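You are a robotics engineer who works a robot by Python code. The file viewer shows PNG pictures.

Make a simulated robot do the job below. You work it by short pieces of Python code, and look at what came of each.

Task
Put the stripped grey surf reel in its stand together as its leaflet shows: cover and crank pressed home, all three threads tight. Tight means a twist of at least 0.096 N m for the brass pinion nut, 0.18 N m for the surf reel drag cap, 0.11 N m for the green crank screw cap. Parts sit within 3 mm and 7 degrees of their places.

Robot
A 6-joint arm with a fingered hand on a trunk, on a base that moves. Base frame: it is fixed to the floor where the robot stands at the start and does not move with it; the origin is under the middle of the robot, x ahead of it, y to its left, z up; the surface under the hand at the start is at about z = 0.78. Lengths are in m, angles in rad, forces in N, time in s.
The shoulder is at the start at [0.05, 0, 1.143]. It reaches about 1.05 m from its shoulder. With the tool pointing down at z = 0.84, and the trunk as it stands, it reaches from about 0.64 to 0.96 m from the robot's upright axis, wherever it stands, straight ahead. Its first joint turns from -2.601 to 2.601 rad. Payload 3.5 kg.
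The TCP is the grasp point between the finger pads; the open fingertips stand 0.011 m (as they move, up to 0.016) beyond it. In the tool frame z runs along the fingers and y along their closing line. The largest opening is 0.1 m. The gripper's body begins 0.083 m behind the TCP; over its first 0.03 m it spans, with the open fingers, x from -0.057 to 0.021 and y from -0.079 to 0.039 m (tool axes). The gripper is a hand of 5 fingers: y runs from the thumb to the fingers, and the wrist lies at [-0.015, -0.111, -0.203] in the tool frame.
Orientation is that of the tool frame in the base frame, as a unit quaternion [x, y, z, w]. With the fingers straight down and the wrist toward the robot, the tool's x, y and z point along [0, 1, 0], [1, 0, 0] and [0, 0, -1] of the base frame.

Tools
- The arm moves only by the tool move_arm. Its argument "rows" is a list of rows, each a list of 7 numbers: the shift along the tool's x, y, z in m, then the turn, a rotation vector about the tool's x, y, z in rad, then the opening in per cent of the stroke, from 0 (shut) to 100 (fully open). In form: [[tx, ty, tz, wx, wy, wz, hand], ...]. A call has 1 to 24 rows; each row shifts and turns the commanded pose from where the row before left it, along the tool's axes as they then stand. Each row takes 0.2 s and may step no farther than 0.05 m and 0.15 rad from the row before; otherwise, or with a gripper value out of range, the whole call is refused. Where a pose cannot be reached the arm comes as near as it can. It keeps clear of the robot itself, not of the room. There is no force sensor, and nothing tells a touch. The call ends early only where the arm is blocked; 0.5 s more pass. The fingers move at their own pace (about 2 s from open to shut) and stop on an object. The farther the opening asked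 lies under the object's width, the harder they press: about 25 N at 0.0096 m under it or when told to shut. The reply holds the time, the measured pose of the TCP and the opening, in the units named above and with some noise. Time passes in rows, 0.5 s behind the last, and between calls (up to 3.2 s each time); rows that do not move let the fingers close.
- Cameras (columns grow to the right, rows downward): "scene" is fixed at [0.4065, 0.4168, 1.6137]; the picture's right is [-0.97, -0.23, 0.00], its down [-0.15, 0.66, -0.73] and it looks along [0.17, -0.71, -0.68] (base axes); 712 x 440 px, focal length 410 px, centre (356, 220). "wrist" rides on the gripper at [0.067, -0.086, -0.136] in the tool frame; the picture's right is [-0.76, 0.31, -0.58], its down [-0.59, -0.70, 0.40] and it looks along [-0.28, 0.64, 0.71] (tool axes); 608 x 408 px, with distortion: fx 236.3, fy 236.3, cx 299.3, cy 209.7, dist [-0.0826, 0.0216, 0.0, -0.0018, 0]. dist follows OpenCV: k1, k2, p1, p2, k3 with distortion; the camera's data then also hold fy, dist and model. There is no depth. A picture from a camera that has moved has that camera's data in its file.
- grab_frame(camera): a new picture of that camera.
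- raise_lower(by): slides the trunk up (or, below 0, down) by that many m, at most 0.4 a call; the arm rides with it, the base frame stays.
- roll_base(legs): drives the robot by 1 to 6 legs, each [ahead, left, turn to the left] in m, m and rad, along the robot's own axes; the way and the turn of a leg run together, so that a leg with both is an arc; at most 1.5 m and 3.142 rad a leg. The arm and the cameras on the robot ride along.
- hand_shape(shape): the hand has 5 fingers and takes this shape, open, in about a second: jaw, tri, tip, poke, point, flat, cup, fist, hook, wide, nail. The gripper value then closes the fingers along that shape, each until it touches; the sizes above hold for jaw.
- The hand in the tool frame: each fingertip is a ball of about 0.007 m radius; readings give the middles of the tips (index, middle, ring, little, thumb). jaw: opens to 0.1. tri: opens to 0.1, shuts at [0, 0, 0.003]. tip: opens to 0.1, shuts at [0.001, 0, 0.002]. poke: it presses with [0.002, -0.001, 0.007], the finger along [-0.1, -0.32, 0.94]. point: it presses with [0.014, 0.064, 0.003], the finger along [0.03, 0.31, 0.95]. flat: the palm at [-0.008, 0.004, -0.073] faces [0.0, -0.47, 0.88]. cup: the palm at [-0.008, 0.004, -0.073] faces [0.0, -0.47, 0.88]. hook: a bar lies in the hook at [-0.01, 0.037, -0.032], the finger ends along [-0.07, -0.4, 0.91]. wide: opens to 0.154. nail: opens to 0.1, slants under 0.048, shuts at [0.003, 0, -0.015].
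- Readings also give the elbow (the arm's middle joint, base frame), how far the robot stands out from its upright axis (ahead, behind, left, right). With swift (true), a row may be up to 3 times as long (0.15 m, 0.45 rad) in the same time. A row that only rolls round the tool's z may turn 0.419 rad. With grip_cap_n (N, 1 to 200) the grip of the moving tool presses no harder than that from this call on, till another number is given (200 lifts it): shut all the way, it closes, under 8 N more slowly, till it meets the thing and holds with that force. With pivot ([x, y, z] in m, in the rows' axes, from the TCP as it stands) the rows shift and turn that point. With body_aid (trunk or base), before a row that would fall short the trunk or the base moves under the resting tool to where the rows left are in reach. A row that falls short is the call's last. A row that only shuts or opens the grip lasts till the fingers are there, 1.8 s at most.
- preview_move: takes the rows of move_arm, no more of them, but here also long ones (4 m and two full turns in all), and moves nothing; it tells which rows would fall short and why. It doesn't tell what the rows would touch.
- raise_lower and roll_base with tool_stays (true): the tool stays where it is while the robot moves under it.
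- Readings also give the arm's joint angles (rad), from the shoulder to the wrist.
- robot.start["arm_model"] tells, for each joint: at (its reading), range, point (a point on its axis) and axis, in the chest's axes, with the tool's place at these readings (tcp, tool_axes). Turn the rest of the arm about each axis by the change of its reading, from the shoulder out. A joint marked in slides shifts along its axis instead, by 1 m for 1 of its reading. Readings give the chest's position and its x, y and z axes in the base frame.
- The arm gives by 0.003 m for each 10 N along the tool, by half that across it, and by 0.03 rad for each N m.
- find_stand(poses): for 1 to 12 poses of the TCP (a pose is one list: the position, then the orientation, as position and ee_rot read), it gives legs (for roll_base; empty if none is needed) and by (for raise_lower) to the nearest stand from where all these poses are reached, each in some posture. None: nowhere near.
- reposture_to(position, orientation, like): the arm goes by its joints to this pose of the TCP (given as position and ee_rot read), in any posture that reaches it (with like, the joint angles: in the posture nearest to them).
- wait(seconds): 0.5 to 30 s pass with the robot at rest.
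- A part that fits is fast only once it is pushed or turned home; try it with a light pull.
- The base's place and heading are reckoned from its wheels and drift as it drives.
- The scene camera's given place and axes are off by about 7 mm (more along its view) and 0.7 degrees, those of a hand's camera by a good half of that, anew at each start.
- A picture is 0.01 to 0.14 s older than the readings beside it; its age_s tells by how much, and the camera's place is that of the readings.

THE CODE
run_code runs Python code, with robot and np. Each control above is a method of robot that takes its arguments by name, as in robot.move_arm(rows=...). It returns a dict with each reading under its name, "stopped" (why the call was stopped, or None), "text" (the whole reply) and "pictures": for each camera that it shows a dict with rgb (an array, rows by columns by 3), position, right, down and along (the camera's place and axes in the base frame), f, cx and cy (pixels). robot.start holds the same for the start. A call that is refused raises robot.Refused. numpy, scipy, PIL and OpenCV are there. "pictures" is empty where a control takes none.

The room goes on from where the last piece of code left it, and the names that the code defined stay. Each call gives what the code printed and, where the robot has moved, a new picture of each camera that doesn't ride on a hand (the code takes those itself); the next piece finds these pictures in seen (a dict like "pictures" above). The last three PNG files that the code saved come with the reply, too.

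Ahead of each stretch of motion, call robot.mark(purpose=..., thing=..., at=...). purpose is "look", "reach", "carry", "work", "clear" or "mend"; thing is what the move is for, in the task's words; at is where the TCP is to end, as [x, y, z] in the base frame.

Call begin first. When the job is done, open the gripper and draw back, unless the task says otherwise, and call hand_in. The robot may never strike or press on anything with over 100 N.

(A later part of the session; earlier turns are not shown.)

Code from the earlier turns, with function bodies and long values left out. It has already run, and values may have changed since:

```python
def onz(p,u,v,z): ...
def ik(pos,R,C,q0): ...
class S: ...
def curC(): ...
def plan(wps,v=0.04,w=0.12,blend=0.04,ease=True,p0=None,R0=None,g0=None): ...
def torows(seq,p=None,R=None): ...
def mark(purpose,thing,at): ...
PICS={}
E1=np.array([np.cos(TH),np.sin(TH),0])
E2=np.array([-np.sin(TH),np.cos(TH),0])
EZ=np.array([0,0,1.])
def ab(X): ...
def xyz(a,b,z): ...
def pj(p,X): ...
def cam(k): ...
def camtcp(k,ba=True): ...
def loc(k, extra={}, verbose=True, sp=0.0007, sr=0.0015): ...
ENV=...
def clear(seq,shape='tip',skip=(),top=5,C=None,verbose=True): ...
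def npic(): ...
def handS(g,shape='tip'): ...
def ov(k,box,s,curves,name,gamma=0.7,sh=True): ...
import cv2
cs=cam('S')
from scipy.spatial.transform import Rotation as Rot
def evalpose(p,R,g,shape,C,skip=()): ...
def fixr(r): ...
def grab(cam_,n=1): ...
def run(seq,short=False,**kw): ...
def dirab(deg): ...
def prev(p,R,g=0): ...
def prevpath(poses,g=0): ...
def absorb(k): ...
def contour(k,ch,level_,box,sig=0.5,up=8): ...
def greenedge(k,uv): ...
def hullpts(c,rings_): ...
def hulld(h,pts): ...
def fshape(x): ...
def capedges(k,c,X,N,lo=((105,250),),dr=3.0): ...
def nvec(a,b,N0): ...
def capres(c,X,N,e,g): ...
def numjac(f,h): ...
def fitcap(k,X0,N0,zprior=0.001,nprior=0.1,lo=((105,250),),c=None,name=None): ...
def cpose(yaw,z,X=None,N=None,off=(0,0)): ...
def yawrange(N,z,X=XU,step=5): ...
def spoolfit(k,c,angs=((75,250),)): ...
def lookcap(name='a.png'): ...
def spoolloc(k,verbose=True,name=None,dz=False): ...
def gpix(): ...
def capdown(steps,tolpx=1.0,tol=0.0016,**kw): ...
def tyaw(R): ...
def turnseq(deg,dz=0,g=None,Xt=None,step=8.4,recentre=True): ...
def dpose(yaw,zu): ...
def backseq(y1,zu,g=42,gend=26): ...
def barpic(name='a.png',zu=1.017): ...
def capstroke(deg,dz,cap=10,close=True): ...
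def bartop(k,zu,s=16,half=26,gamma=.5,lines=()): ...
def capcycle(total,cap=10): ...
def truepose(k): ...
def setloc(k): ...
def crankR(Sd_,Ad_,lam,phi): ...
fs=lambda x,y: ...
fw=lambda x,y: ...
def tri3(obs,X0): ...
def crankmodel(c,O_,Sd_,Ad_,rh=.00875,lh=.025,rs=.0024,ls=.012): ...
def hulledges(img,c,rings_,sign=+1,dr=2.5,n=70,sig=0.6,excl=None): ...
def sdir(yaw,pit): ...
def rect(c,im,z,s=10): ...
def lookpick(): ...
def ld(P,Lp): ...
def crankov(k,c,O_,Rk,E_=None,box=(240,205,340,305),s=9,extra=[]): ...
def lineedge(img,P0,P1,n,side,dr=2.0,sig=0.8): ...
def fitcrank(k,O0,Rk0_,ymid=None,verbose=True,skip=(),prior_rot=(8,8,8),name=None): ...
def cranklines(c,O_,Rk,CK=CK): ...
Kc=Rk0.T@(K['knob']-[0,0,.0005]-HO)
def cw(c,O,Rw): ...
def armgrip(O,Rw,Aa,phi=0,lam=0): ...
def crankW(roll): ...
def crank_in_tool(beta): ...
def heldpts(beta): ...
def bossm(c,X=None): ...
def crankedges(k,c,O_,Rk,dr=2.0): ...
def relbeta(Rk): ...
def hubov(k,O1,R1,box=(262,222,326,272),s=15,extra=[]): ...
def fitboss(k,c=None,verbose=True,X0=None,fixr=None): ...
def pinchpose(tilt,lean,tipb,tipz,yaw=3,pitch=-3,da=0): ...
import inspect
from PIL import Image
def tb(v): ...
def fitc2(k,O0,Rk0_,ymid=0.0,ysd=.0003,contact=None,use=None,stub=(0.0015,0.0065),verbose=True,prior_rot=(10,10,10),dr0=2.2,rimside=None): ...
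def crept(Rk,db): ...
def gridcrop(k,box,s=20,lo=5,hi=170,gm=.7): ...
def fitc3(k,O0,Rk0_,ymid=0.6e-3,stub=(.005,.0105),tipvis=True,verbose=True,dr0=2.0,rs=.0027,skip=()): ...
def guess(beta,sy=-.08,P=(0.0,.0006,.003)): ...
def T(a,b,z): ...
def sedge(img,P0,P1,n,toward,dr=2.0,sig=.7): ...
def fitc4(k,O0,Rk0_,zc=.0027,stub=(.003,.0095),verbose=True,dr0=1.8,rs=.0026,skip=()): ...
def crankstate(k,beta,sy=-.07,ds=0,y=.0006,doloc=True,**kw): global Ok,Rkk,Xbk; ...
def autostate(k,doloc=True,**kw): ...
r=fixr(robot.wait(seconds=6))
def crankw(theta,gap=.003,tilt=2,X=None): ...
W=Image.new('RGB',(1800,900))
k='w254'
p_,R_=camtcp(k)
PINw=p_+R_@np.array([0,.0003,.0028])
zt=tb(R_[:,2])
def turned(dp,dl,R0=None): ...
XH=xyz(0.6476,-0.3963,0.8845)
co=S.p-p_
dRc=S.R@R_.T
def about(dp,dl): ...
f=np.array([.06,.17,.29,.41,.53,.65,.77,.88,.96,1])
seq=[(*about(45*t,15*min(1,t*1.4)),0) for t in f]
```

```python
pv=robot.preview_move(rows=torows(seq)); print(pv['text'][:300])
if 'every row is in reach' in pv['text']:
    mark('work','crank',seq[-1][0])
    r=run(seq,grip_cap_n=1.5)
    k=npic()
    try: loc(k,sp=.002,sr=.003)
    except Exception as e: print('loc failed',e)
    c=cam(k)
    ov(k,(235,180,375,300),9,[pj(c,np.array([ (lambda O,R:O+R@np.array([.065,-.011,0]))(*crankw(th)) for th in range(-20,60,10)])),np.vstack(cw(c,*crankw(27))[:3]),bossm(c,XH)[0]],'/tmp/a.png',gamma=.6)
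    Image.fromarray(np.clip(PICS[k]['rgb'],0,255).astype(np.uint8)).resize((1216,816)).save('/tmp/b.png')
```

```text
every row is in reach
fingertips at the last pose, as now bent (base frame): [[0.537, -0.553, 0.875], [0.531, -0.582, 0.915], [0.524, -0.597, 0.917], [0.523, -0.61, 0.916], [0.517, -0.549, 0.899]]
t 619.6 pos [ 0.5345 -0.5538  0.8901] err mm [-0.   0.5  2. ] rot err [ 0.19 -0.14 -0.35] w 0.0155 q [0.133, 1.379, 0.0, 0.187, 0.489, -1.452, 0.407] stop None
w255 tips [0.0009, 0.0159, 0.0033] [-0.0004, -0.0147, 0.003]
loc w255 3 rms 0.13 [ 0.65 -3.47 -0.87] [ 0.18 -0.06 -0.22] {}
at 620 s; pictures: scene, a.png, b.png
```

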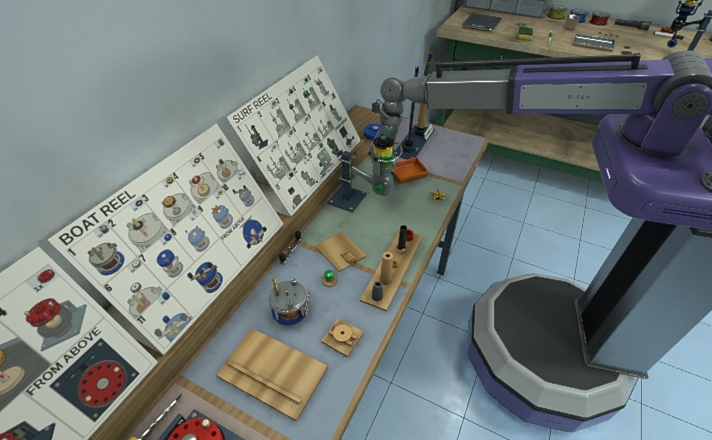

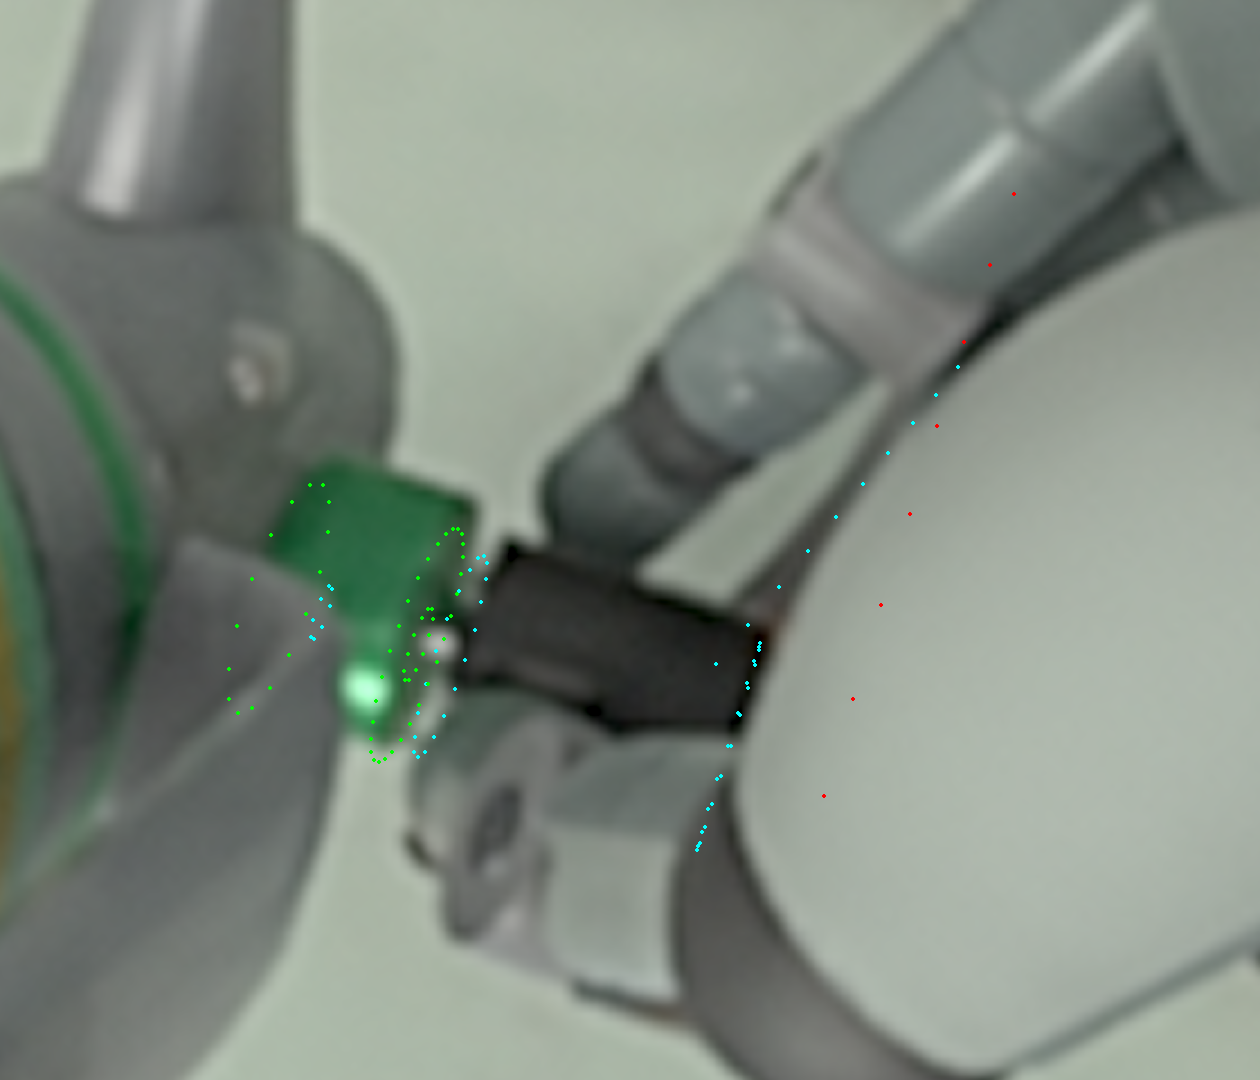

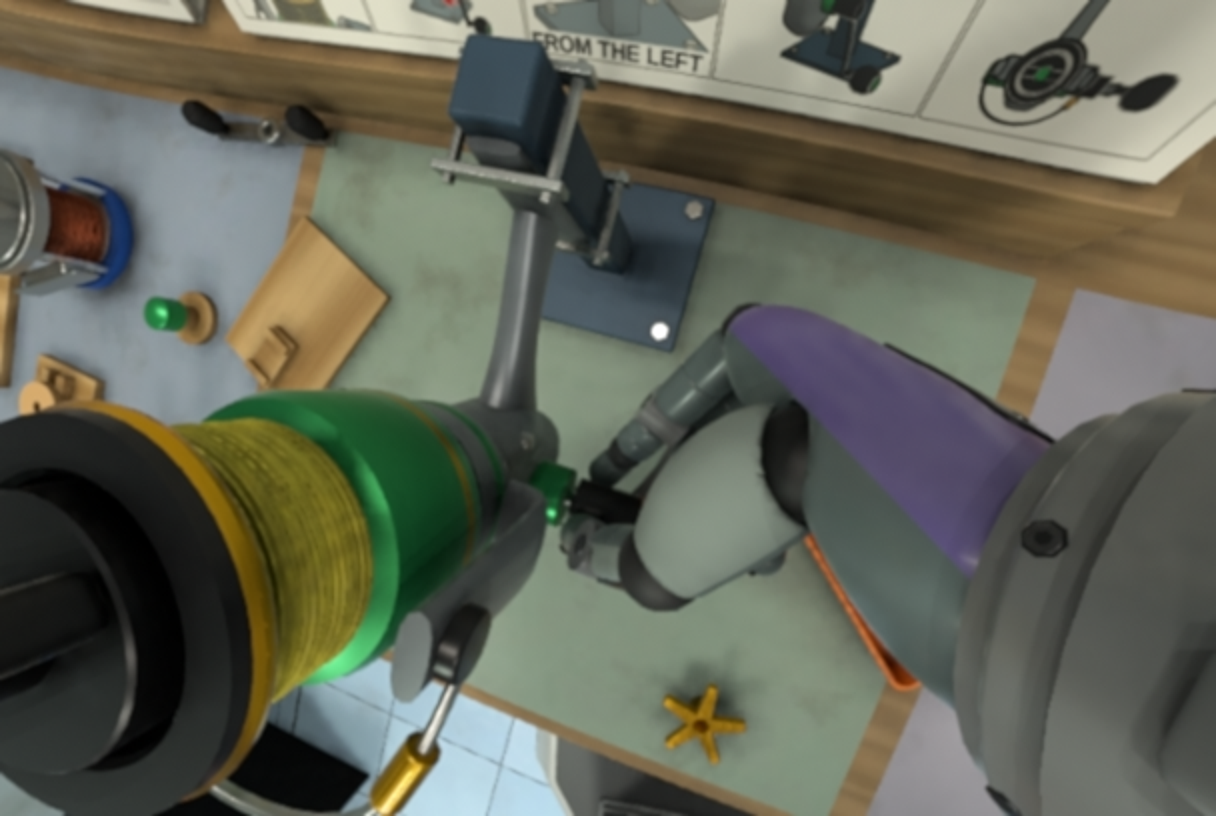

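```python
p1=S.p+T(0,1.2,0)
r=run([(p1,S.R,0),(p1,S.R,0),(p1,S.R,27),(p1,S.R,27),(p1,S.R,27),(p1,S.R,27)])
k=npic()
try: loc(k,sp=.002,sr=.003)
except Exception as e: print('loc failed',e)
c=cam(k)
ov(k,(235,180,375,300),9,[pj(c,np.array([ (lambda O,R:O+R@np.array([.065,-.011,0]))(*crankw(th)) for th in range(-20,60,10)]))],'/tmp/a.png',gamma=.6)
sc=grab('scene',6); PICS['s'+k]=sc
ov(sc,(350,140,440,210),14,[np.vstack([pj(cs,(lambda O,R:(O+R@Kc)[None])(*crankw(th))) for th in range(-30,90,15)])],'/tmp/b.png',gamma=.6)
```

```text
t 621.9 pos [ 0.5349 -0.5536  0.8878] err mm [ 0.1 -0.5 -0.3] rot err [ 0.11 -0.24 -0.26] w 0.0292 q [0.131, 1.377, 0.0, 0.185, 0.487, -1.449, 0.407] stop None
w256 tips [0.0004, 0.0211, 0.0045] [0.0002, -0.021, 0.0022]
loc w256 3 rms 0.11 [-1.   -1.52 -0.75] [ 0.19 -0.02 -0.22] {}
at 622 s; pictures: scene, a.png, b.png
```

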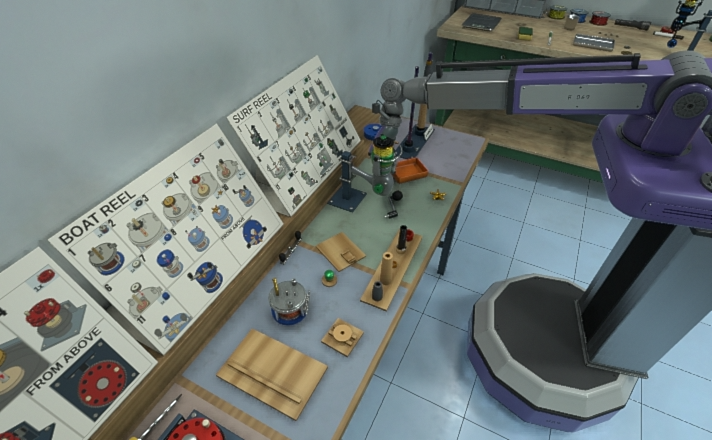

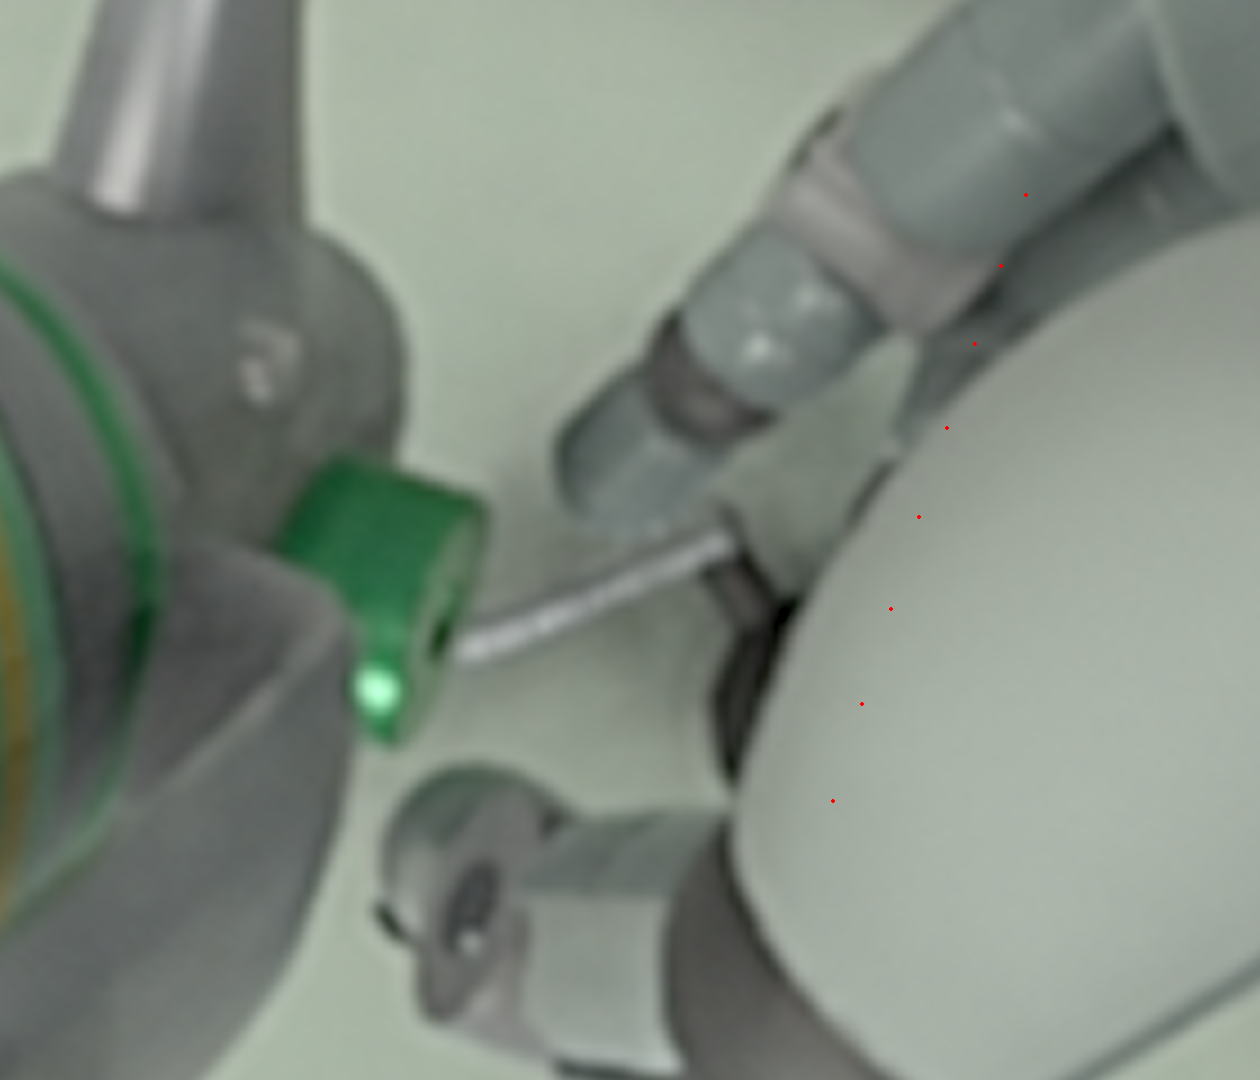

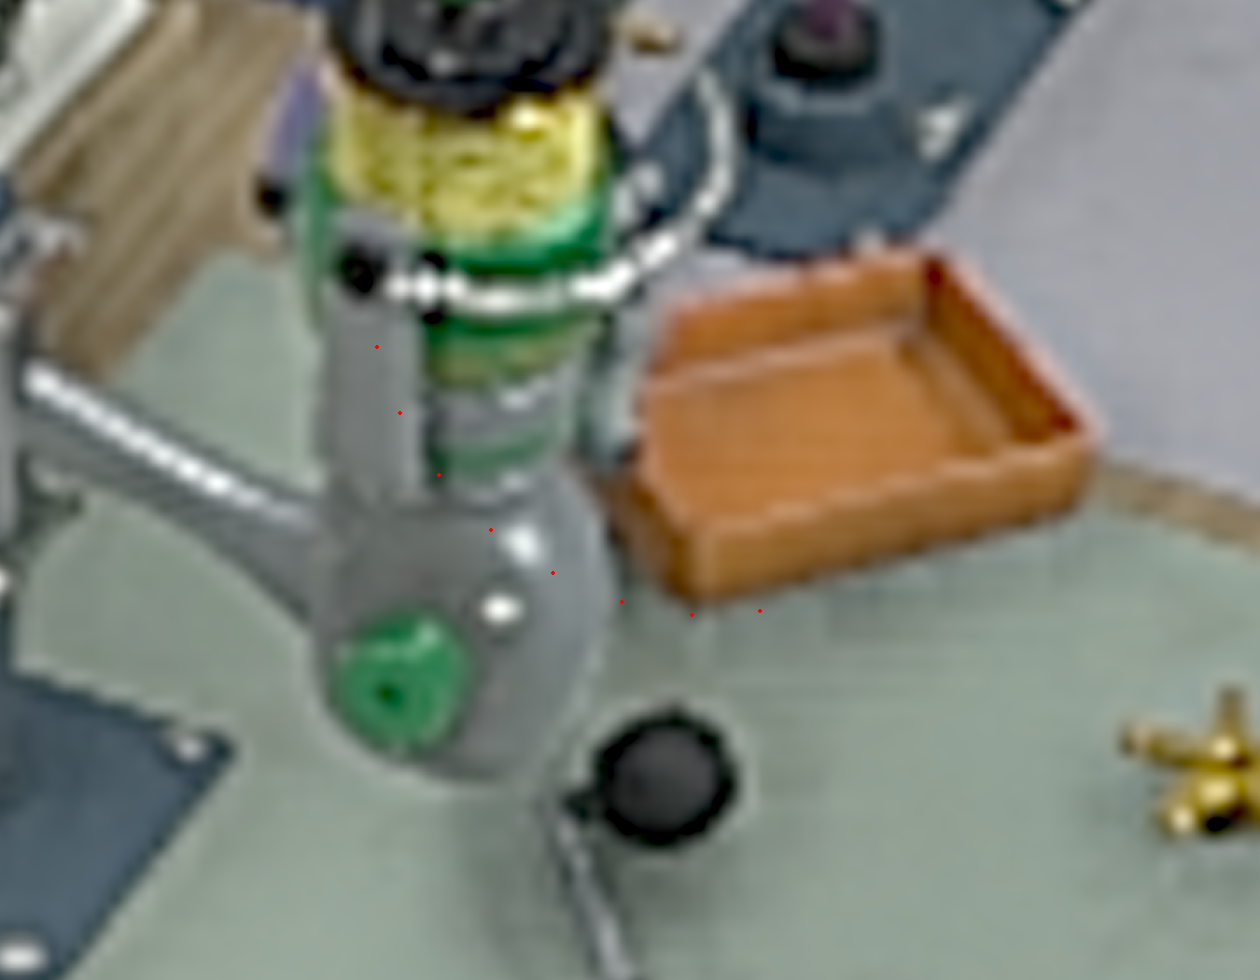

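```python
k='w256'
Image.fromarray(np.clip(PICS[k]['rgb'],0,255).astype(np.uint8)).resize((1216,816)).save('/tmp/b.png')
ov(PICS['sw256'],(360,170,430,235),18,[],'/tmp/a.png',gamma=.7)
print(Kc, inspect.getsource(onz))
```

```text
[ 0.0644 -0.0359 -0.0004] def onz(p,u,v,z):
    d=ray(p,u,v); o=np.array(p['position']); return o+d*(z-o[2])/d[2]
at 622 s; pictures: b.png, a.png
```

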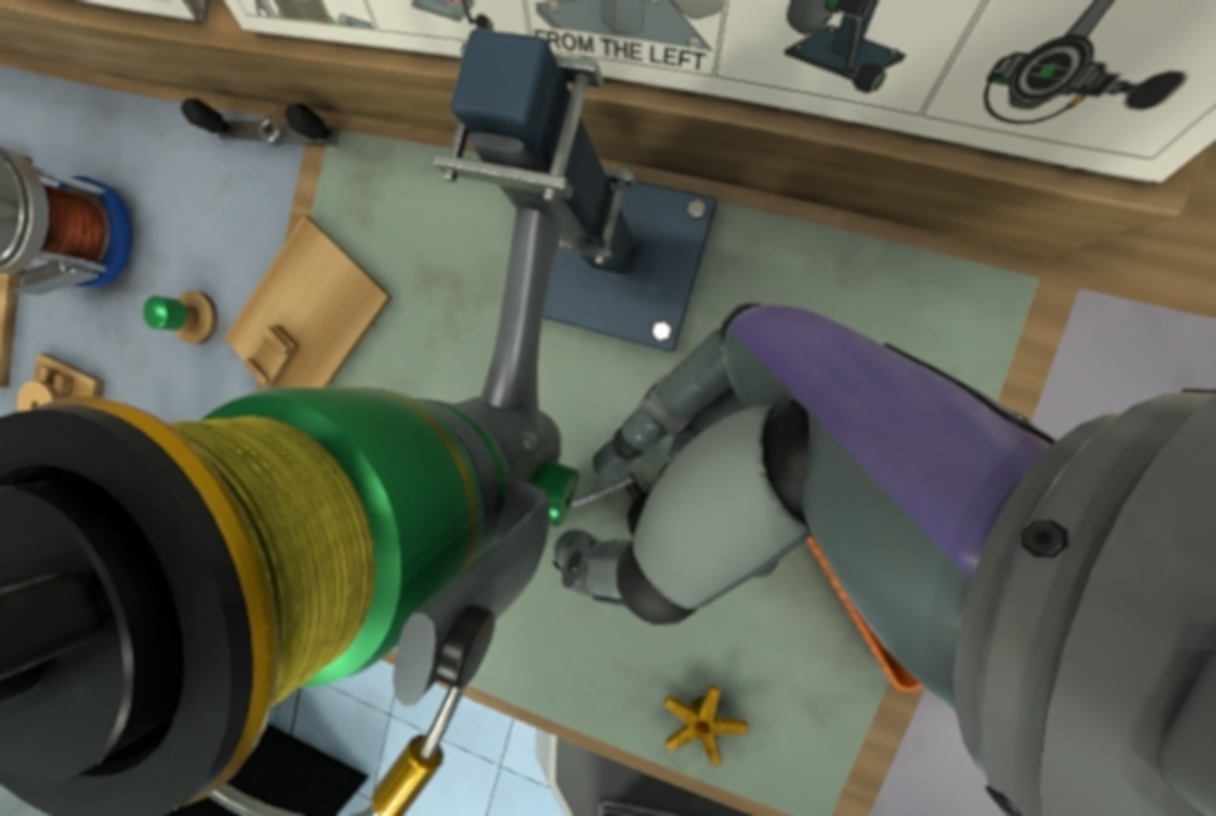

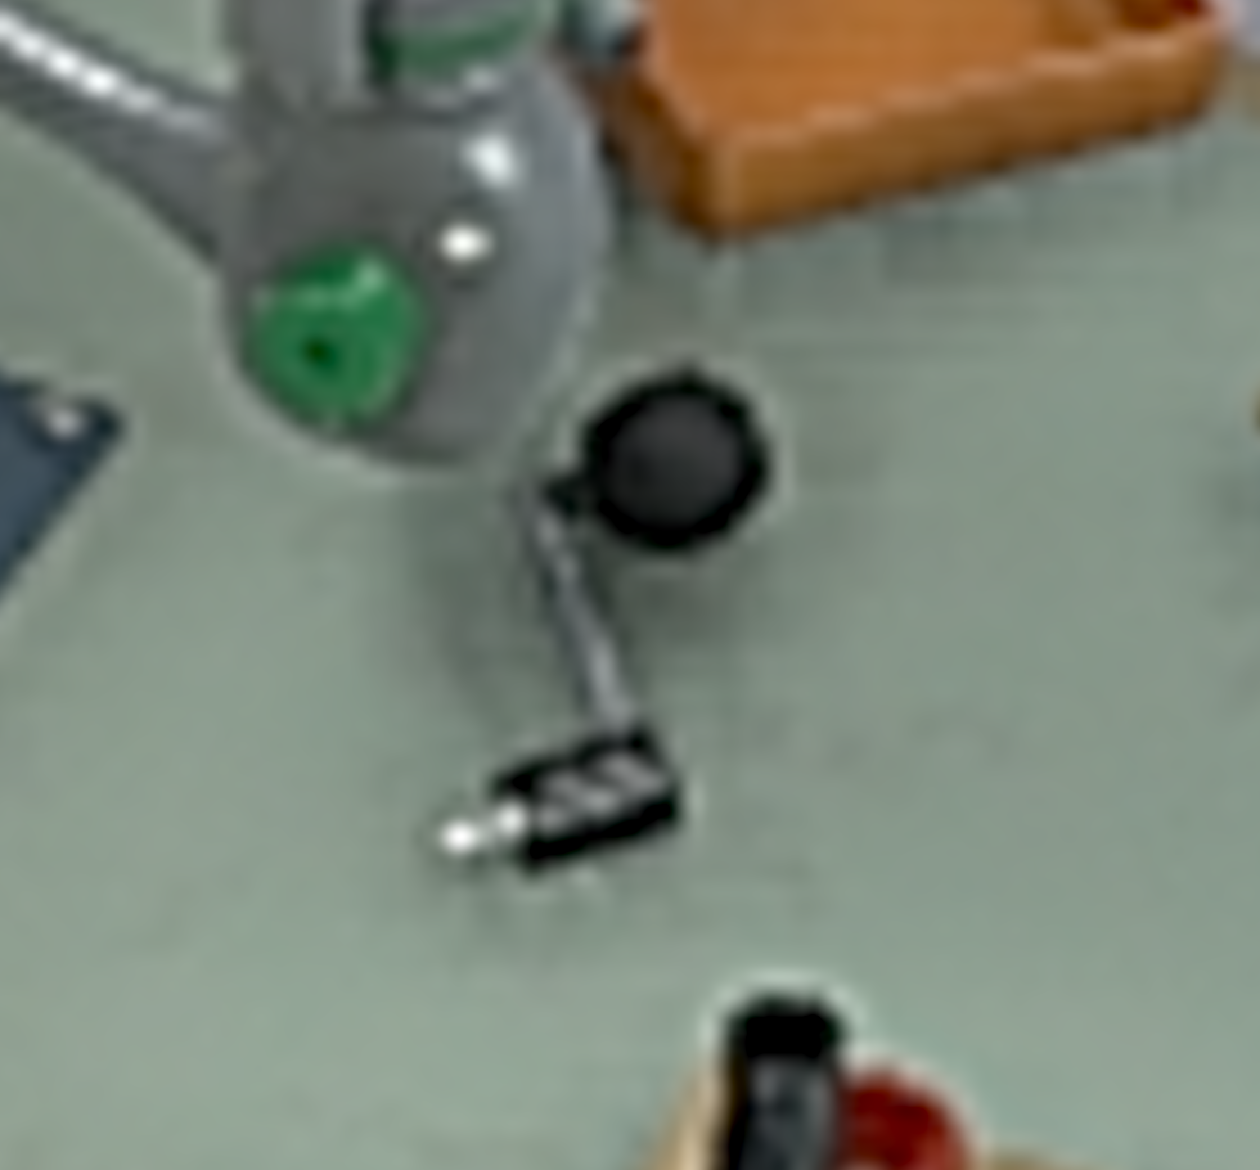

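```python
def sp(u,v,z): return onz(cs,360+u/18-.47,170+v/18-.47,z)
Pt=sp(445,840,.788);Po=sp(668,780,.788);Ph=sp(585,800,.788);Pk=sp(675,460,.794);Pj=sp(535,495,.794)
for n,P in zip(['tip','outer','hubc','knob','junction'],[Pt,Po,Ph,Pk,Pj]): print(n,ab(P).round(4))
print(np.linalg.norm(Pt-Po),np.linalg.norm(Pk-Po),np.hypot(64.4,35.9))
c=cam('w256')
print('wrist: junction',ab(onz(c,235+728/9-.45,180+540/9-.45,.794)).round(4),'arm',ab(onz(c,235+470/9-.45,180+648/9-.45,.790)).round(4))
print('tool final feasibility')
for lam in (20,30,40,50,60):
    for ph in (0,15,30,45):
        R=crankR(E2,-EZ,lam,ph); p=XH-.012*E2-R@np.array([0,0,.003]); q,e,cl=evalpose(p,R,18,'tip',curC(),skip=('boss',))
        print(lam,'phi',ph,q.round(2),round(e,4),cl)
```

```text
tip [ 0.623  -0.3343  0.788 ]
outer [ 0.5963 -0.3642  0.788 ]
hubc [ 0.6065 -0.3535  0.788 ]
knob [ 0.6246 -0.4334  0.794 ]
junction [ 0.6422 -0.4139  0.794 ]
0.04022038650712902 0.0749614433275587 73.73038722263705
wrist: junction [ 0.644  -0.4113  0.794 ] arm [ 0.6186 -0.3824  0.79  ]
tool final feasibility
20 phi 0 [ 0.1   1.31  0.    0.32  0.46 -2.01  0.56] 0.0396 [('leaf', 7, 'wrist'), ('body', 15, 'index'), ('armR', 15, 'thumb')]
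20 phi 15 [ 0.09  1.36  0.    0.3   0.39 -1.93  0.48] 0.0 [('armR', 7, 'thumb'), ('body', 14, 'index'), ('disc', 21, 'thumb')]
20 phi 30 [ 0.08  1.39  0.    0.25  0.33 -1.71  0.41] 0.0 [('armR', 3, 'thumb'), ('body', 14, 'index'), ('disc', 20, 'thumb')]
20 phi 45 [ 0.07  1.41  0.    0.19  0.29 -1.47  0.36] 0.0 [('armR', 3, 'thumb'), ('body', 15, 'index'), ('disc', 21, 'thumb')]
30 phi 0 [ 0.13  1.31  0.    0.31  0.56 -2.01  0.69] 0.0165 [('body', 15, 'index'), ('armR', 16, 'thumb'), ('leaf', 22, 'wrist')]
30 phi 15 [ 0.13  1.35  0.    0.28  0.49 -1.86  0.58] 0.0 [('armR', 11, 'thumb'), ('body', 14, 'index'), ('disc', 23, 'thumb')]
30 phi 30 [ 0.12  1.37  0.    0.23  0.45 -1.65  0.49] 0.0 [('armR', 9, 'thumb'), ('body', 14, 'index'), ('disc', 23, 'thumb')]
30 phi 45 [ 0.11  1.39  0.    0.18  0.42 -1.42  0.4 ] 0.0 [('armR', 8, 'thumb'), ('body', 15, 'index'), ('disc', 25, 'thumb')]
40 phi 0 [ 0.17  1.3   0.    0.3   0.65 -1.98  0.81] 0.0 [('body', 15, 'index'), ('armR', 17, 'thumb'), ('disc', 27, 'thumb')]
40 phi 15 [ 0.17  1.33  0.    0.26  0.59 -1.78  0.68] 0.0 [('armR', 14, 'thumb'), ('body', 14, 'index'), ('disc', 26, 'thumb')]
40 phi 30 [ 0.16  1.35  0.    0.21  0.56 -1.58  0.55] 0.0 [('armR', 13, 'thumb'), ('body', 14, 'index'), ('disc', 26, 'thumb')]
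40 phi 45 [ 0.16  1.36  0.    0.16  0.55 -1.35  0.43] 0.0 [('armR', 14, 'thumb'), ('body', 15, 'index'), ('disc', 28, 'thumb')]
50 phi 0 [ 0.2   1.29  0.    0.27  0.72 -1.88  0.92] 0.0 [('body', 15, 'index'), ('armR', 19, 'thumb'), ('disc', 27, 'thumb')]
50 phi 15 [ 0.2   1.31  0.    0.23  0.68 -1.7   0.76] 0.0 [('body', 14, 'index'), ('armR', 17, 'thumb'), ('disc', 27, 'thumb')]
50 phi 30 [ 0.19  1.32  0.    0.19  0.67 -1.5   0.61] 0.0 [('body', 14, 'index'), ('armR', 16, 'thumb'), ('disc', 28, 'thumb')]
50 phi 45 [ 0.19  1.32  0.    0.15  0.69 -1.28  0.45] 0.0 [('body', 15, 'index'), ('armR', 18, 'thumb'), ('disc', 31, 'thumb')]
60 phi 0 [ 0.22  1.28  0.    0.24  0.79 -1.77  1.02] 0.0 [('body', 15, 'index'), ('armR', 20, 'thumb'), ('disc', 27, 'thumb')]
60 phi 15 [ 0.22  1.29  0.    0.2   0.77 -1.59  0.84] 0.0 [('body', 14, 'index'), ('armR', 19, 'thumb'), ('disc', 28, 'thumb')]
60 phi 30 [ 0.22  1.29  0.    0.17  0.78 -1.41  0.66] 0.0 [('body', 14, 'index'), ('armR', 19, 'thumb'), ('disc', 30, 'thumb')]
60 phi 45 [ 0.22  1.27  0.    0.13  0.83 -1.21  0.46] 0.0 [('body', 15, 'index'), ('armR', 22, 'thumb'), ('stem', 32, 'index')]
at 622 s; pictures: none, as the robot has not moved
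```

```python
Sd=(Pt-Po); Sd[2]=0; Sd/=np.linalg.norm(Sd); Ad=np.cross(Sd,EZ); print(tb(Sd),tb(Ad))
Ad2=Ad*np.cos(np.radians(5))+EZ*np.sin(np.radians(5))
Oc=Ph-.0125*Sd
def crankspheres(O,Rw):
    L=[(O+s*Rw[:,1],.009,'hub') for s in (.004,.0125,.021)]+[(O+s*Rw[:,1],.003,'stub') for s in (.028,.035)]
    L+=[(O+Rw@np.array([.009+.056*t,.0033-.0145*t,0]),.003,'arm') for t in np.linspace(0,1,12)]+[(O+Rw@Kc,.016,'knob'),(O+Rw@np.array([.0645,-.017,0]),.005,'stem')]
    return L
Rw0=np.c_[Ad2,Sd,np.cross(Ad2,Sd)]
for lam in (25,30,35,40,45):
    R=crankR(Sd,Ad,lam,0); p=Oc+.016*Sd-R@np.array([0,0,.0028])
    for g in (34,18):
        nm,P,r=handS(g,'tip'); Wp=p+P@R.T; nm=np.array(nm)
        h={n:round(float((Wp[nm==n,2]-r[nm==n]).min()-.779)*1e3) for n in ('curled','palm','thumb','index')}
        dd=min((np.linalg.norm(Wp[i]-c_)-r[i]-rr,nm[i],n2) for i in range(len(P)) for c_,rr,n2 in crankspheres(Oc,Rw0) if n2!='hub')
        q,e,cl=evalpose(p,R,g,'tip',curC(),skip=('table',))
        print(lam,g,h,(round(dd[0]*1e3),dd[1],dd[2]),q.round(2),round(e,4),cl)
print(np.array(S.last['fingertips']))
```

```text
[0.6662 0.7458 0.    ] [ 0.7458 -0.6662  0.    ]
25 34 {'curled': 30, 'palm': 56, 'thumb': 1, 'index': 1} (5, np.str_('index'), 'arm') [-0.31  1.11  0.    0.06 -0.84 -0.7   1.97] 0.0 [('body', -6, 'index'), ('boss', 18, 'index'), ('stem', 48, 'palm')]
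25 18 {'curled': 30, 'palm': 56, 'thumb': 1, 'index': 1} (3, np.str_('index'), 'arm') [-0.31  1.11  0.    0.06 -0.84 -0.7   1.97] 0.0 [('body', -8, 'index'), ('boss', 18, 'index'), ('stem', 48, 'palm')]
30 34 {'curled': 27, 'palm': 50, 'thumb': 1, 'index': 1} (4, np.str_('index'), 'arm') [-0.3   1.08  0.    0.05 -0.92 -0.61  2.09] 0.0 [('body', -3, 'index'), ('boss', 23, 'index'), ('stem', 55, 'palm')]
30 18 {'curled': 27, 'palm': 50, 'thumb': 1, 'index': 1} (2, np.str_('index'), 'arm') [-0.3   1.08  0.    0.05 -0.92 -0.61  2.09] 0.0 [('body', -4, 'index'), ('boss', 23, 'index'), ('stem', 55, 'palm')]
35 34 {'curled': 21, 'palm': 42, 'thumb': 1, 'index': 1} (3, np.str_('index'), 'arm') [-0.29  1.05  0.    0.04 -1.03 -0.53  2.25] 0.0 [('body', 1, 'index'), ('boss', 29, 'index'), ('stem', 62, 'palm')]
35 18 {'curled': 21, 'palm': 42, 'thumb': 1, 'index': 1} (2, np.str_('index'), 'arm') [-0.29  1.05  0.    0.04 -1.03 -0.53  2.25] 0.0 [('body', -1, 'index'), ('boss', 29, 'index'), ('stem', 62, 'palm')]
40 34 {'curled': 16, 'palm': 35, 'thumb': 1, 'index': 1} (2, np.str_('index'), 'arm') [-0.28  1.02  0.    0.04 -1.18 -0.45  2.44] 0.0 [('body', 5, 'index'), ('boss', 34, 'index'), ('stem', 68, 'index')]
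40 18 {'curled': 16, 'palm': 35, 'thumb': 1, 'index': 1} (1, np.str_('index'), 'arm') [-0.28  1.02  0.    0.04 -1.18 -0.45  2.44] 0.0 [('body', 4, 'index'), ('boss', 34, 'index'), ('stem', 68, 'index')]
45 34 {'curled': 10, 'palm': 27, 'thumb': 1, 'index': 1} (1, np.str_('index'), 'arm') [-0.27  0.99  0.    0.03 -1.39 -0.4   2.7 ] 0.0 [('body', 9, 'index'), ('boss', 40, 'index'), ('stem', 73, 'index')]
45 18 {'curled': 10, 'palm': 27, 'thumb': 1, 'index': 1} (0, np.str_('index'), 'arm') [-0.27  0.99  0.    0.03 -1.39 -0.4   2.7 ] 0.0 [('body', 8, 'index'), ('boss', 40, 'index'), ('stem', 74, 'index')]
[[ 0.0004  0.0211  0.0045]
 [-0.0092 -0.0112 -0.0323]
 [-0.023  -0.0168 -0.0414]
 [-0.0336 -0.0165 -0.0478]
 [ 0.0002 -0.021   0.0022]]
at 622 s; pictures: none, as the robot has not moved
```

```python
g=np.array(np.meshgrid(np.arange(.60,.71,.0015),np.arange(-.41,-.32,.0015),np.arange(.83,.93,.0015))).reshape(3,-1).T
d=ENV['body'](g); sel=g[np.abs(d)<.0005]; print(sel.min(0),sel.max(0))
Wb=sel[:,0:1]*E1+sel[:,1:2]*E2+sel[:,2:3]*EZ
def hull(c,X):
    u=pj(c,X).astype(np.float32); h=cv2.convexHull(u)[:,0]; return np.vstack([np.linspace(h[i],h[(i+1)%len(h)],3) for i in range(len(h))])
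W=Image.new('RGB',(1950,650))
W.paste(ov('w236',(150,160,280,290),5,[hull(cam('w236'),Wb)],None),(0,0))
c=cam('w231'); u=pj(c,xyz(.65,-.3636,.88)[None])[0].astype(int)
W.paste(ov('w231',(u[0]-80,u[1]-65,u[0]+50,u[1]+65),5,[hull(c,Wb)],None),(650,0))
W.paste(ov(PICS['sw256'],(360,160,410,210),13,[hull(cs,Wb)],None),(1300,0))
W.save('/tmp/a.png')
print(robot.start['arm_model']['joints'] if 'joints' in robot.start['arm_model'] else robot.start['arm_model'])
```

```text
[ 0.612  -0.386   0.8405] [ 0.6795 -0.341   0.9275]
{'at': [1.18508, 1.88164, 0.0, 0.23405, 0.59167, -1.59942, -1.08123], 'range': [[-2.56563, 2.56563], [0.66323, 2.40855], [0.0, 0.0], [0.0, 0.33161], [-2.86234, 2.86234], [-2.00713, 2.00713], [-3.00197, 3.00197]], 'point': [[0.0499, 0.0008, -0.1297], [0.0499, 0.001, 0.0003], [0.1788, -0.3165, 0.1107], [0.2698, -0.5405, 0.1886], [0.2698, -0.5405, 0.1886], [0.3056, -0.6287, 0.2193], [0.3448, -0.6288, 0.1673]], 'axis': [[0.0001, -0.0008, -1.0], [-0.9265, -0.3762, 0.0002], [0.0, 0.0, 0.0], [0.3582, -0.8819, 0.3066], [0.3582, -0.8819, 0.3066], [-0.7048, -0.4708, -0.5307], [0.6018, -0.0008, -0.7986]], 'slides': [False, False, False, True, False, False, False], 'tcp': [0.4169, -0.6139, 0.0163], 'tool_axes': [[0.0, 1.0, -0.001], [1.0, 0.0, 0.0], [0.0, -0.001, -1.0]]}
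at 622 s; pictures: a.png
```

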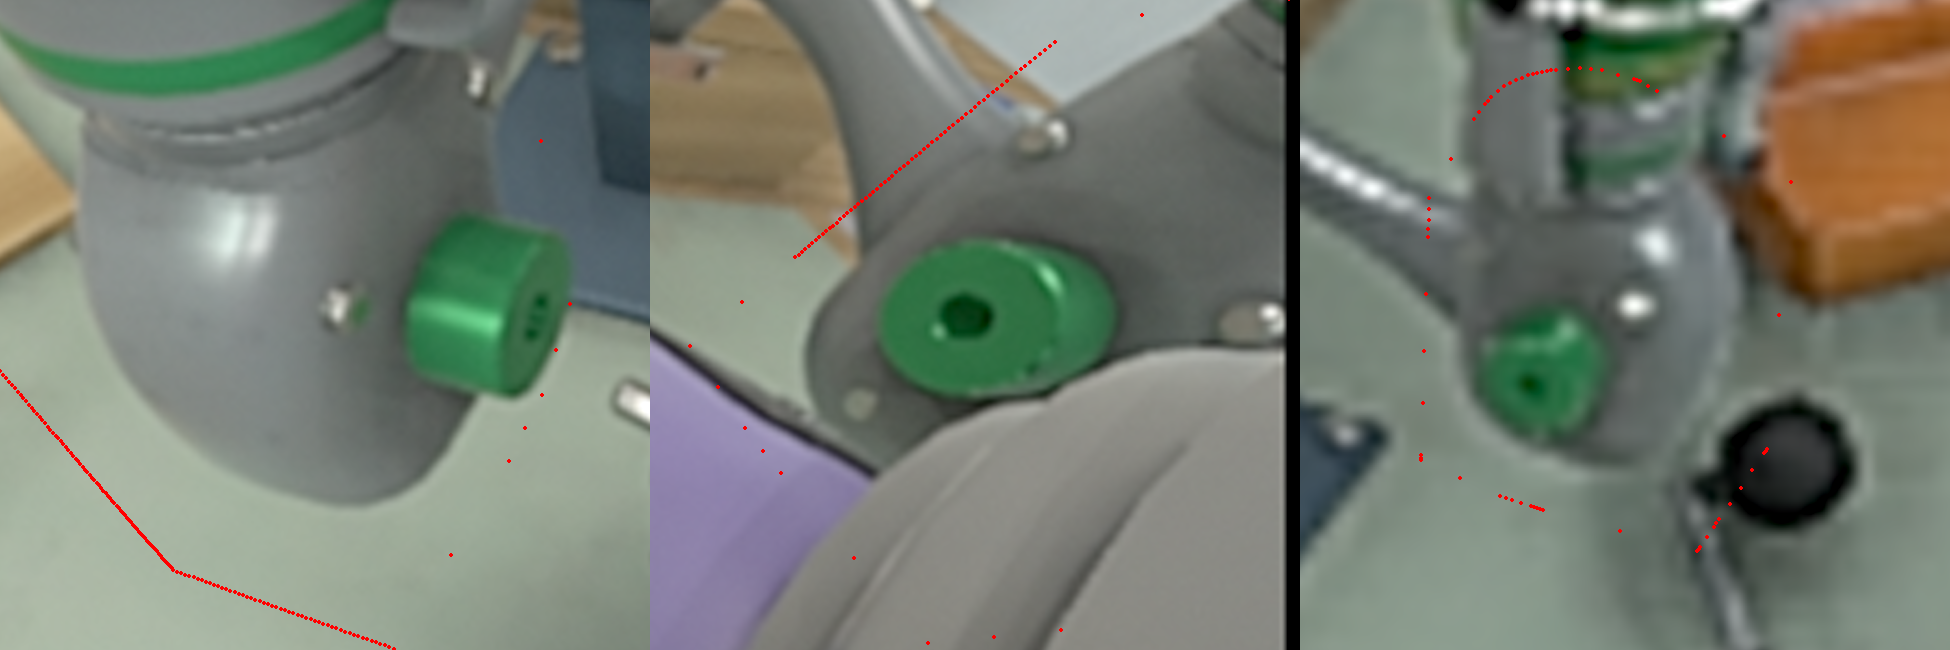

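```python
LAM=42
Rg=crankR(Sd,Ad,LAM,0); pg=Oc+.016*Sd-Rg@np.array([0,0,.0028])
off=np.array([.0009,.0013,-.0003])
R1_=crankR(E2,E1,35,0); R1_=Rot.from_rotvec(np.radians(28)*E2).as_matrix()@R1_
R2_=crankR(dirab(68),dirab(-22),40,0)
wps=[(xyz(.642,-.445,.888)+off,R1_,30,.03),(xyz(.585,-.43,.865)+off,R2_,34,.04),(pg-.04*Rg[:,2]+off,Rg,34,.03)]
seq=plan(wps,w=.14)
print(len(seq)); clear(seq,top=6)
pv=robot.preview_move(rows=torows(seq)); print(pv['text'][:200])
q=np.array(S.last['joint angles'])
for p,R,g in seq:
    q,e=ik(p,R,curC(),q); print(q.round(2),round(e,4))
```

```text
11
  clear: boss 9(index@0), body 9(index@10), armR 14(thumb@0), disc 30(thumb@0), table 31(index@10), stem 35(index@0)
would fall short: row 7, 8, 9, 10, 11 (row 7: joint 3 at its end (1 is at the shoulder); short by 0.012 m and 0.122 rad; the last pose is in reach with the trunk moved by -0.5 m; with body_aid the rob
[ 0.14  1.38  0.    0.17  0.49 -1.39  0.37] 0.0
[ 0.16  1.37  0.    0.14  0.49 -1.26  0.3 ] 0.0
[ 0.17  1.35  0.    0.11  0.51 -1.13  0.23] 0.0
[ 0.17  1.32  0.    0.07  0.52 -0.97  0.24] 0.0
[ 0.14  1.28  0.    0.03  0.52 -0.8   0.26] 0.0
[ 0.11  1.23  0.    0.    0.52 -0.6   0.29] 0.0
[ 0.07  1.18  0.    0.    0.51 -0.44  0.34] 0.022
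[ 0.01  1.12  0.    0.    0.37 -0.24  0.54] 0.0364
[-0.11  1.07  0.    0.   -0.64 -0.21  1.69] 0.0312
[-0.22  1.04  0.    0.   -1.14 -0.36  2.34] 0.0125
[-0.26  1.03  0.    0.   -1.2  -0.43  2.47] 0.002
at 622 s; pictures: scene
```

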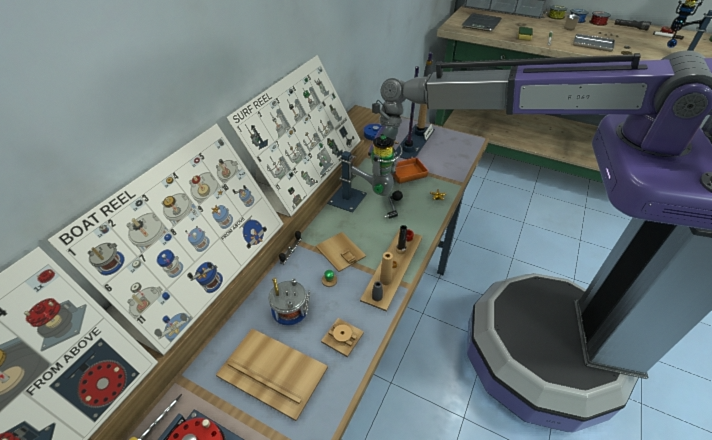

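```python
def RR(yaw,lam,pitch):
    "S at table angle yaw, lean lam, pitch about S (positive: fingers point away from the arm's side)"
    return Rot.from_rotvec(np.radians(pitch)*dirab(yaw)).as_matrix()@crankR(dirab(yaw),dirab(yaw-90),lam,0)
yS=np.degrees(np.arctan2(Sd@E2,Sd@E1)); print(yS,np.degrees(Rot.from_matrix(RR(yS,LAM,0)@Rg.T).magnitude()))
wps=[(xyz(.640,-.440,.882)+off,RR(88,33,33),30,.03),(xyz(.592,-.425,.845)+off,RR(64,36,18),34,.03),(pg-.030*Rg[:,2]+off,RR(yS,LAM,2),34,.02)]
seq=plan(wps,w=.12)
print(len(seq)); clear(seq,top=6)
pv=robot.preview_move(rows=torows(seq)); print(pv['text'][:200])
q=np.array(S.last['joint angles'])
CS=crankspheres(Oc,Rw0)
for p,R,g in seq:
    q,e=ik(p,R,curC(),q); nm,P,r=handS(g,'tip'); Wp=p+P@R.T
    dd=min((np.linalg.norm(Wp[i]-c_)-r[i]-rr,nm[i],n2) for i in range(len(P)) for c_,rr,n2 in CS)
    print(q.round(2),round(e,4),round(dd[0]*1e3),dd[1:],clear([(p,R,g)],verbose=False)[0])
```

```text
48.224393238288144 0.0
11
  clear: body 8(index@10), boss 9(index@0), armR 14(thumb@0), table 23(index@10), disc 30(thumb@0), stem 36(index@0)
would fall short: row 8, 9, 10, 11 (row 8: joint 3 at its end (1 is at the shoulder); short by 0.016 m and 0.122 rad; another posture of the arm reaches the last pose; with body_aid the robot looks fo
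[ 0.14  1.37  0.    0.17  0.48 -1.39  0.38] 0.0 66 ('index', 'knob') ('boss', (np.float64(0.008892763655031756), 'index', 0))
[ 0.15  1.37  0.    0.14  0.47 -1.27  0.33] 0.0 61 ('index', 'knob') ('boss', (np.float64(0.02248359719982971), 'thumb', 0))
[ 0.16  1.35  0.    0.11  0.47 -1.15  0.33] 0.0 54 ('index', 'knob') ('boss', (np.float64(0.028069452545362673), 'thumb', 0))
[ 0.14  1.32  0.    0.08  0.45 -1.01  0.4 ] 0.0 45 ('index', 'knob') ('boss', (np.float64(0.026384975470800792), 'thumb', 0))
[ 0.12  1.28  0.    0.05  0.42 -0.87  0.49] 0.0 34 ('index', 'knob') ('boss', (np.float64(0.029908232034864958), 'index', 0))
[ 0.08  1.24  0.    0.02  0.37 -0.72  0.61] 0.0 26 ('index', 'knob') ('boss', (np.float64(0.029742810196164822), 'index', 0))
[ 0.03  1.19  0.    0.    0.27 -0.58  0.78] 0.0 19 ('index', 'knob') ('boss', (np.float64(0.03102852321801556), 'index', 0))
[-0.04  1.14  0.    0.    0.05 -0.44  1.06] 0.0074 15 ('index', 'knob') ('body', (np.float64(0.0273421280534032), 'index', 0))
[-0.13  1.1   0.    0.   -0.4  -0.34  1.58] 0.0071 18 ('index', 'knob') ('body', (np.float64(0.019183367053629042), 'index', 0))
[-0.22  1.05  0.    0.   -0.95 -0.36  2.2 ] 0.0 12 ('index', 'arm') ('body', (np.float64(0.011534987374689734), 'index', 0))
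[-0.26  1.03  0.    0.01 -1.13 -0.41  2.42] 0.0 8 ('index', 'arm') ('body', (np.float64(0.008478232601719662), 'index', 0))
at 622 s; pictures: scene
```

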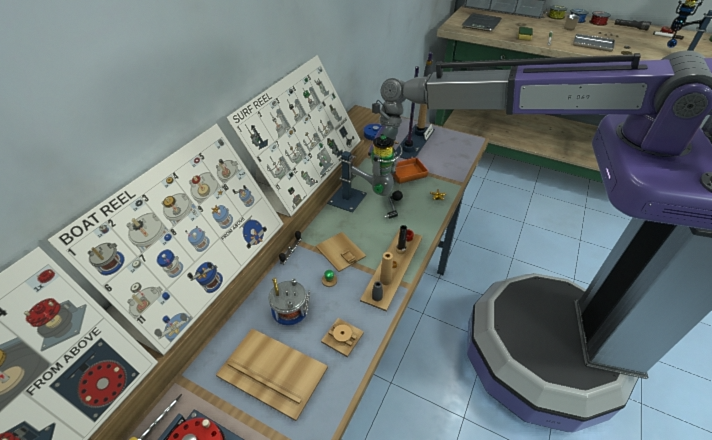

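```python
wps=[(xyz(.640,-.440,.882)+off,RR(87,32,35),30,.03),(xyz(.596,-.420,.843)+off,RR(62,30,24),34,.03),(pg-.028*Rg[:,2]+off,RR(yS,LAM-1,5),34,.015)]
seq=plan(wps,w=.11)
print(len(seq)); clear(seq,top=6)
pv=robot.preview_move(rows=torows(seq)); print(pv['text'][:200])
def trace(seq,CS=None):
    q=np.array(S.last['joint angles'])
    for p,R,g in seq:
        q,e=ik(p,R,curC(),q); nm,P,r=handS(g,'tip'); Wp=p+P@R.T
        dd=min((np.linalg.norm(Wp[i]-c_)-r[i]-rr,nm[i],n2) for i in range(len(P)) for c_,rr,n2 in CS) if CS else (0,'','')
        cl=clear([(p,R,g)],verbose=False)[0]
        print(q.round(2),round(e,4),round(dd[0]*1e3),dd[1:],cl[0],round(cl[1][0]*1e3),cl[1][1])
trace(seq,CS)
```

```text
12
  clear: boss 9(index@0), body 9(index@11), armR 14(thumb@0), table 20(index@11), disc 30(thumb@0), bail 32(camera@6)
every row is in reach
fingertips at the last pose, as now bent (base frame): [[0.497, -0.512, 0.806], [0.454, -0.504, 0.83], [0.438, -0.509, 0.828], [0.427, -0.517, 0.826], [0.473, -0.478, 0.811]]
[ 0.14  1.37  0.    0.17  0.48 -1.4   0.39] 0.0 66 ('index', 'knob') boss 9 index
[ 0.15  1.37  0.    0.14  0.46 -1.29  0.36] 0.0 60 ('index', 'knob') boss 22 thumb
[ 0.15  1.35  0.    0.11  0.44 -1.19  0.36] 0.0 53 ('index', 'knob') boss 27 thumb
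[ 0.13  1.33  0.    0.09  0.41 -1.08  0.45] 0.0 43 ('index', 'knob') boss 24 thumb
[ 0.1   1.3   0.    0.06  0.36 -0.97  0.56] 0.0 32 ('index', 'knob') boss 28 index
[ 0.07  1.27  0.    0.04  0.29 -0.87  0.7 ] 0.0 23 ('index', 'knob') boss 28 index
[ 0.02  1.24  0.    0.03  0.19 -0.77  0.87] 0.0 16 ('index', 'knob') body 28 thumb
[-0.03  1.2   0.    0.01  0.09 -0.63  1.02] 0.0 13 ('index', 'knob') body 27 index
[-0.08  1.16  0.    0.   -0.09 -0.5   1.25] 0.0 15 ('index', 'knob') body 22 index
[-0.14  1.11  0.    0.   -0.38 -0.42  1.6 ] 0.0 14 ('index', 'arm') body 17 index
[-0.21  1.07  0.    0.01 -0.78 -0.39  2.05] 0.0 8 ('index', 'arm') body 11 index
[-0.24  1.05  0.    0.01 -0.96 -0.4   2.26] 0.0 6 ('index', 'arm') body 9 index
at 622 s; pictures: scene
```

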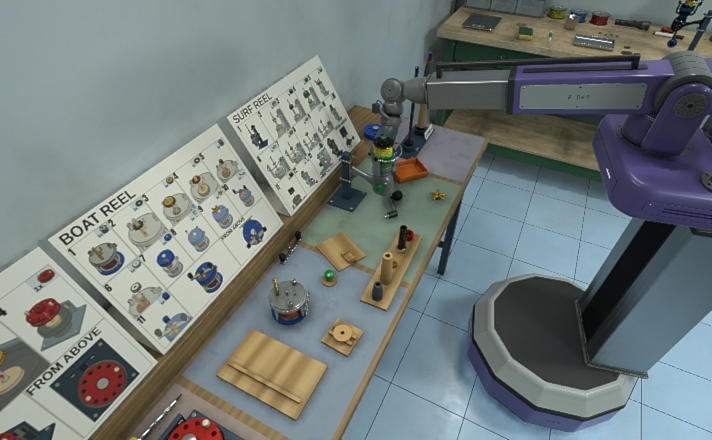

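```python
mark('mend','crank',pg)
r=run(seq[:10],grip_cap_n=12)
k=npic()
try: loc(k,sp=.002,sr=.003)
except Exception as e: print('loc failed',e)
c=cam(k)
ov(k,(215,170,395,320),7,cw(c,Oc,Rw0),'/tmp/a.png',gamma=.6)
Image.fromarray(np.clip(PICS[k]['rgb'],0,255).astype(np.uint8)).resize((1216,816)).save('/tmp/b.png')
```

```text
t 624.4 pos [ 0.4866 -0.5147  0.8204] err mm [ 0.8  0.4 -0.6] rot err [-0.35 -0.06  0.26] w 0.0359 q [-0.145, 1.115, 0.0, 0.003, -0.387, -0.415, 1.595] stop None
w257 tips [0.001, 0.0224, 0.0043] [0.0001, -0.0253, 0.0027]
loc w257 4 rms 0.11 [-0.64 -0.68  0.4 ] [-0.06 -0.   -0.07] {}
at 624 s; pictures: scene, a.png, b.png
```

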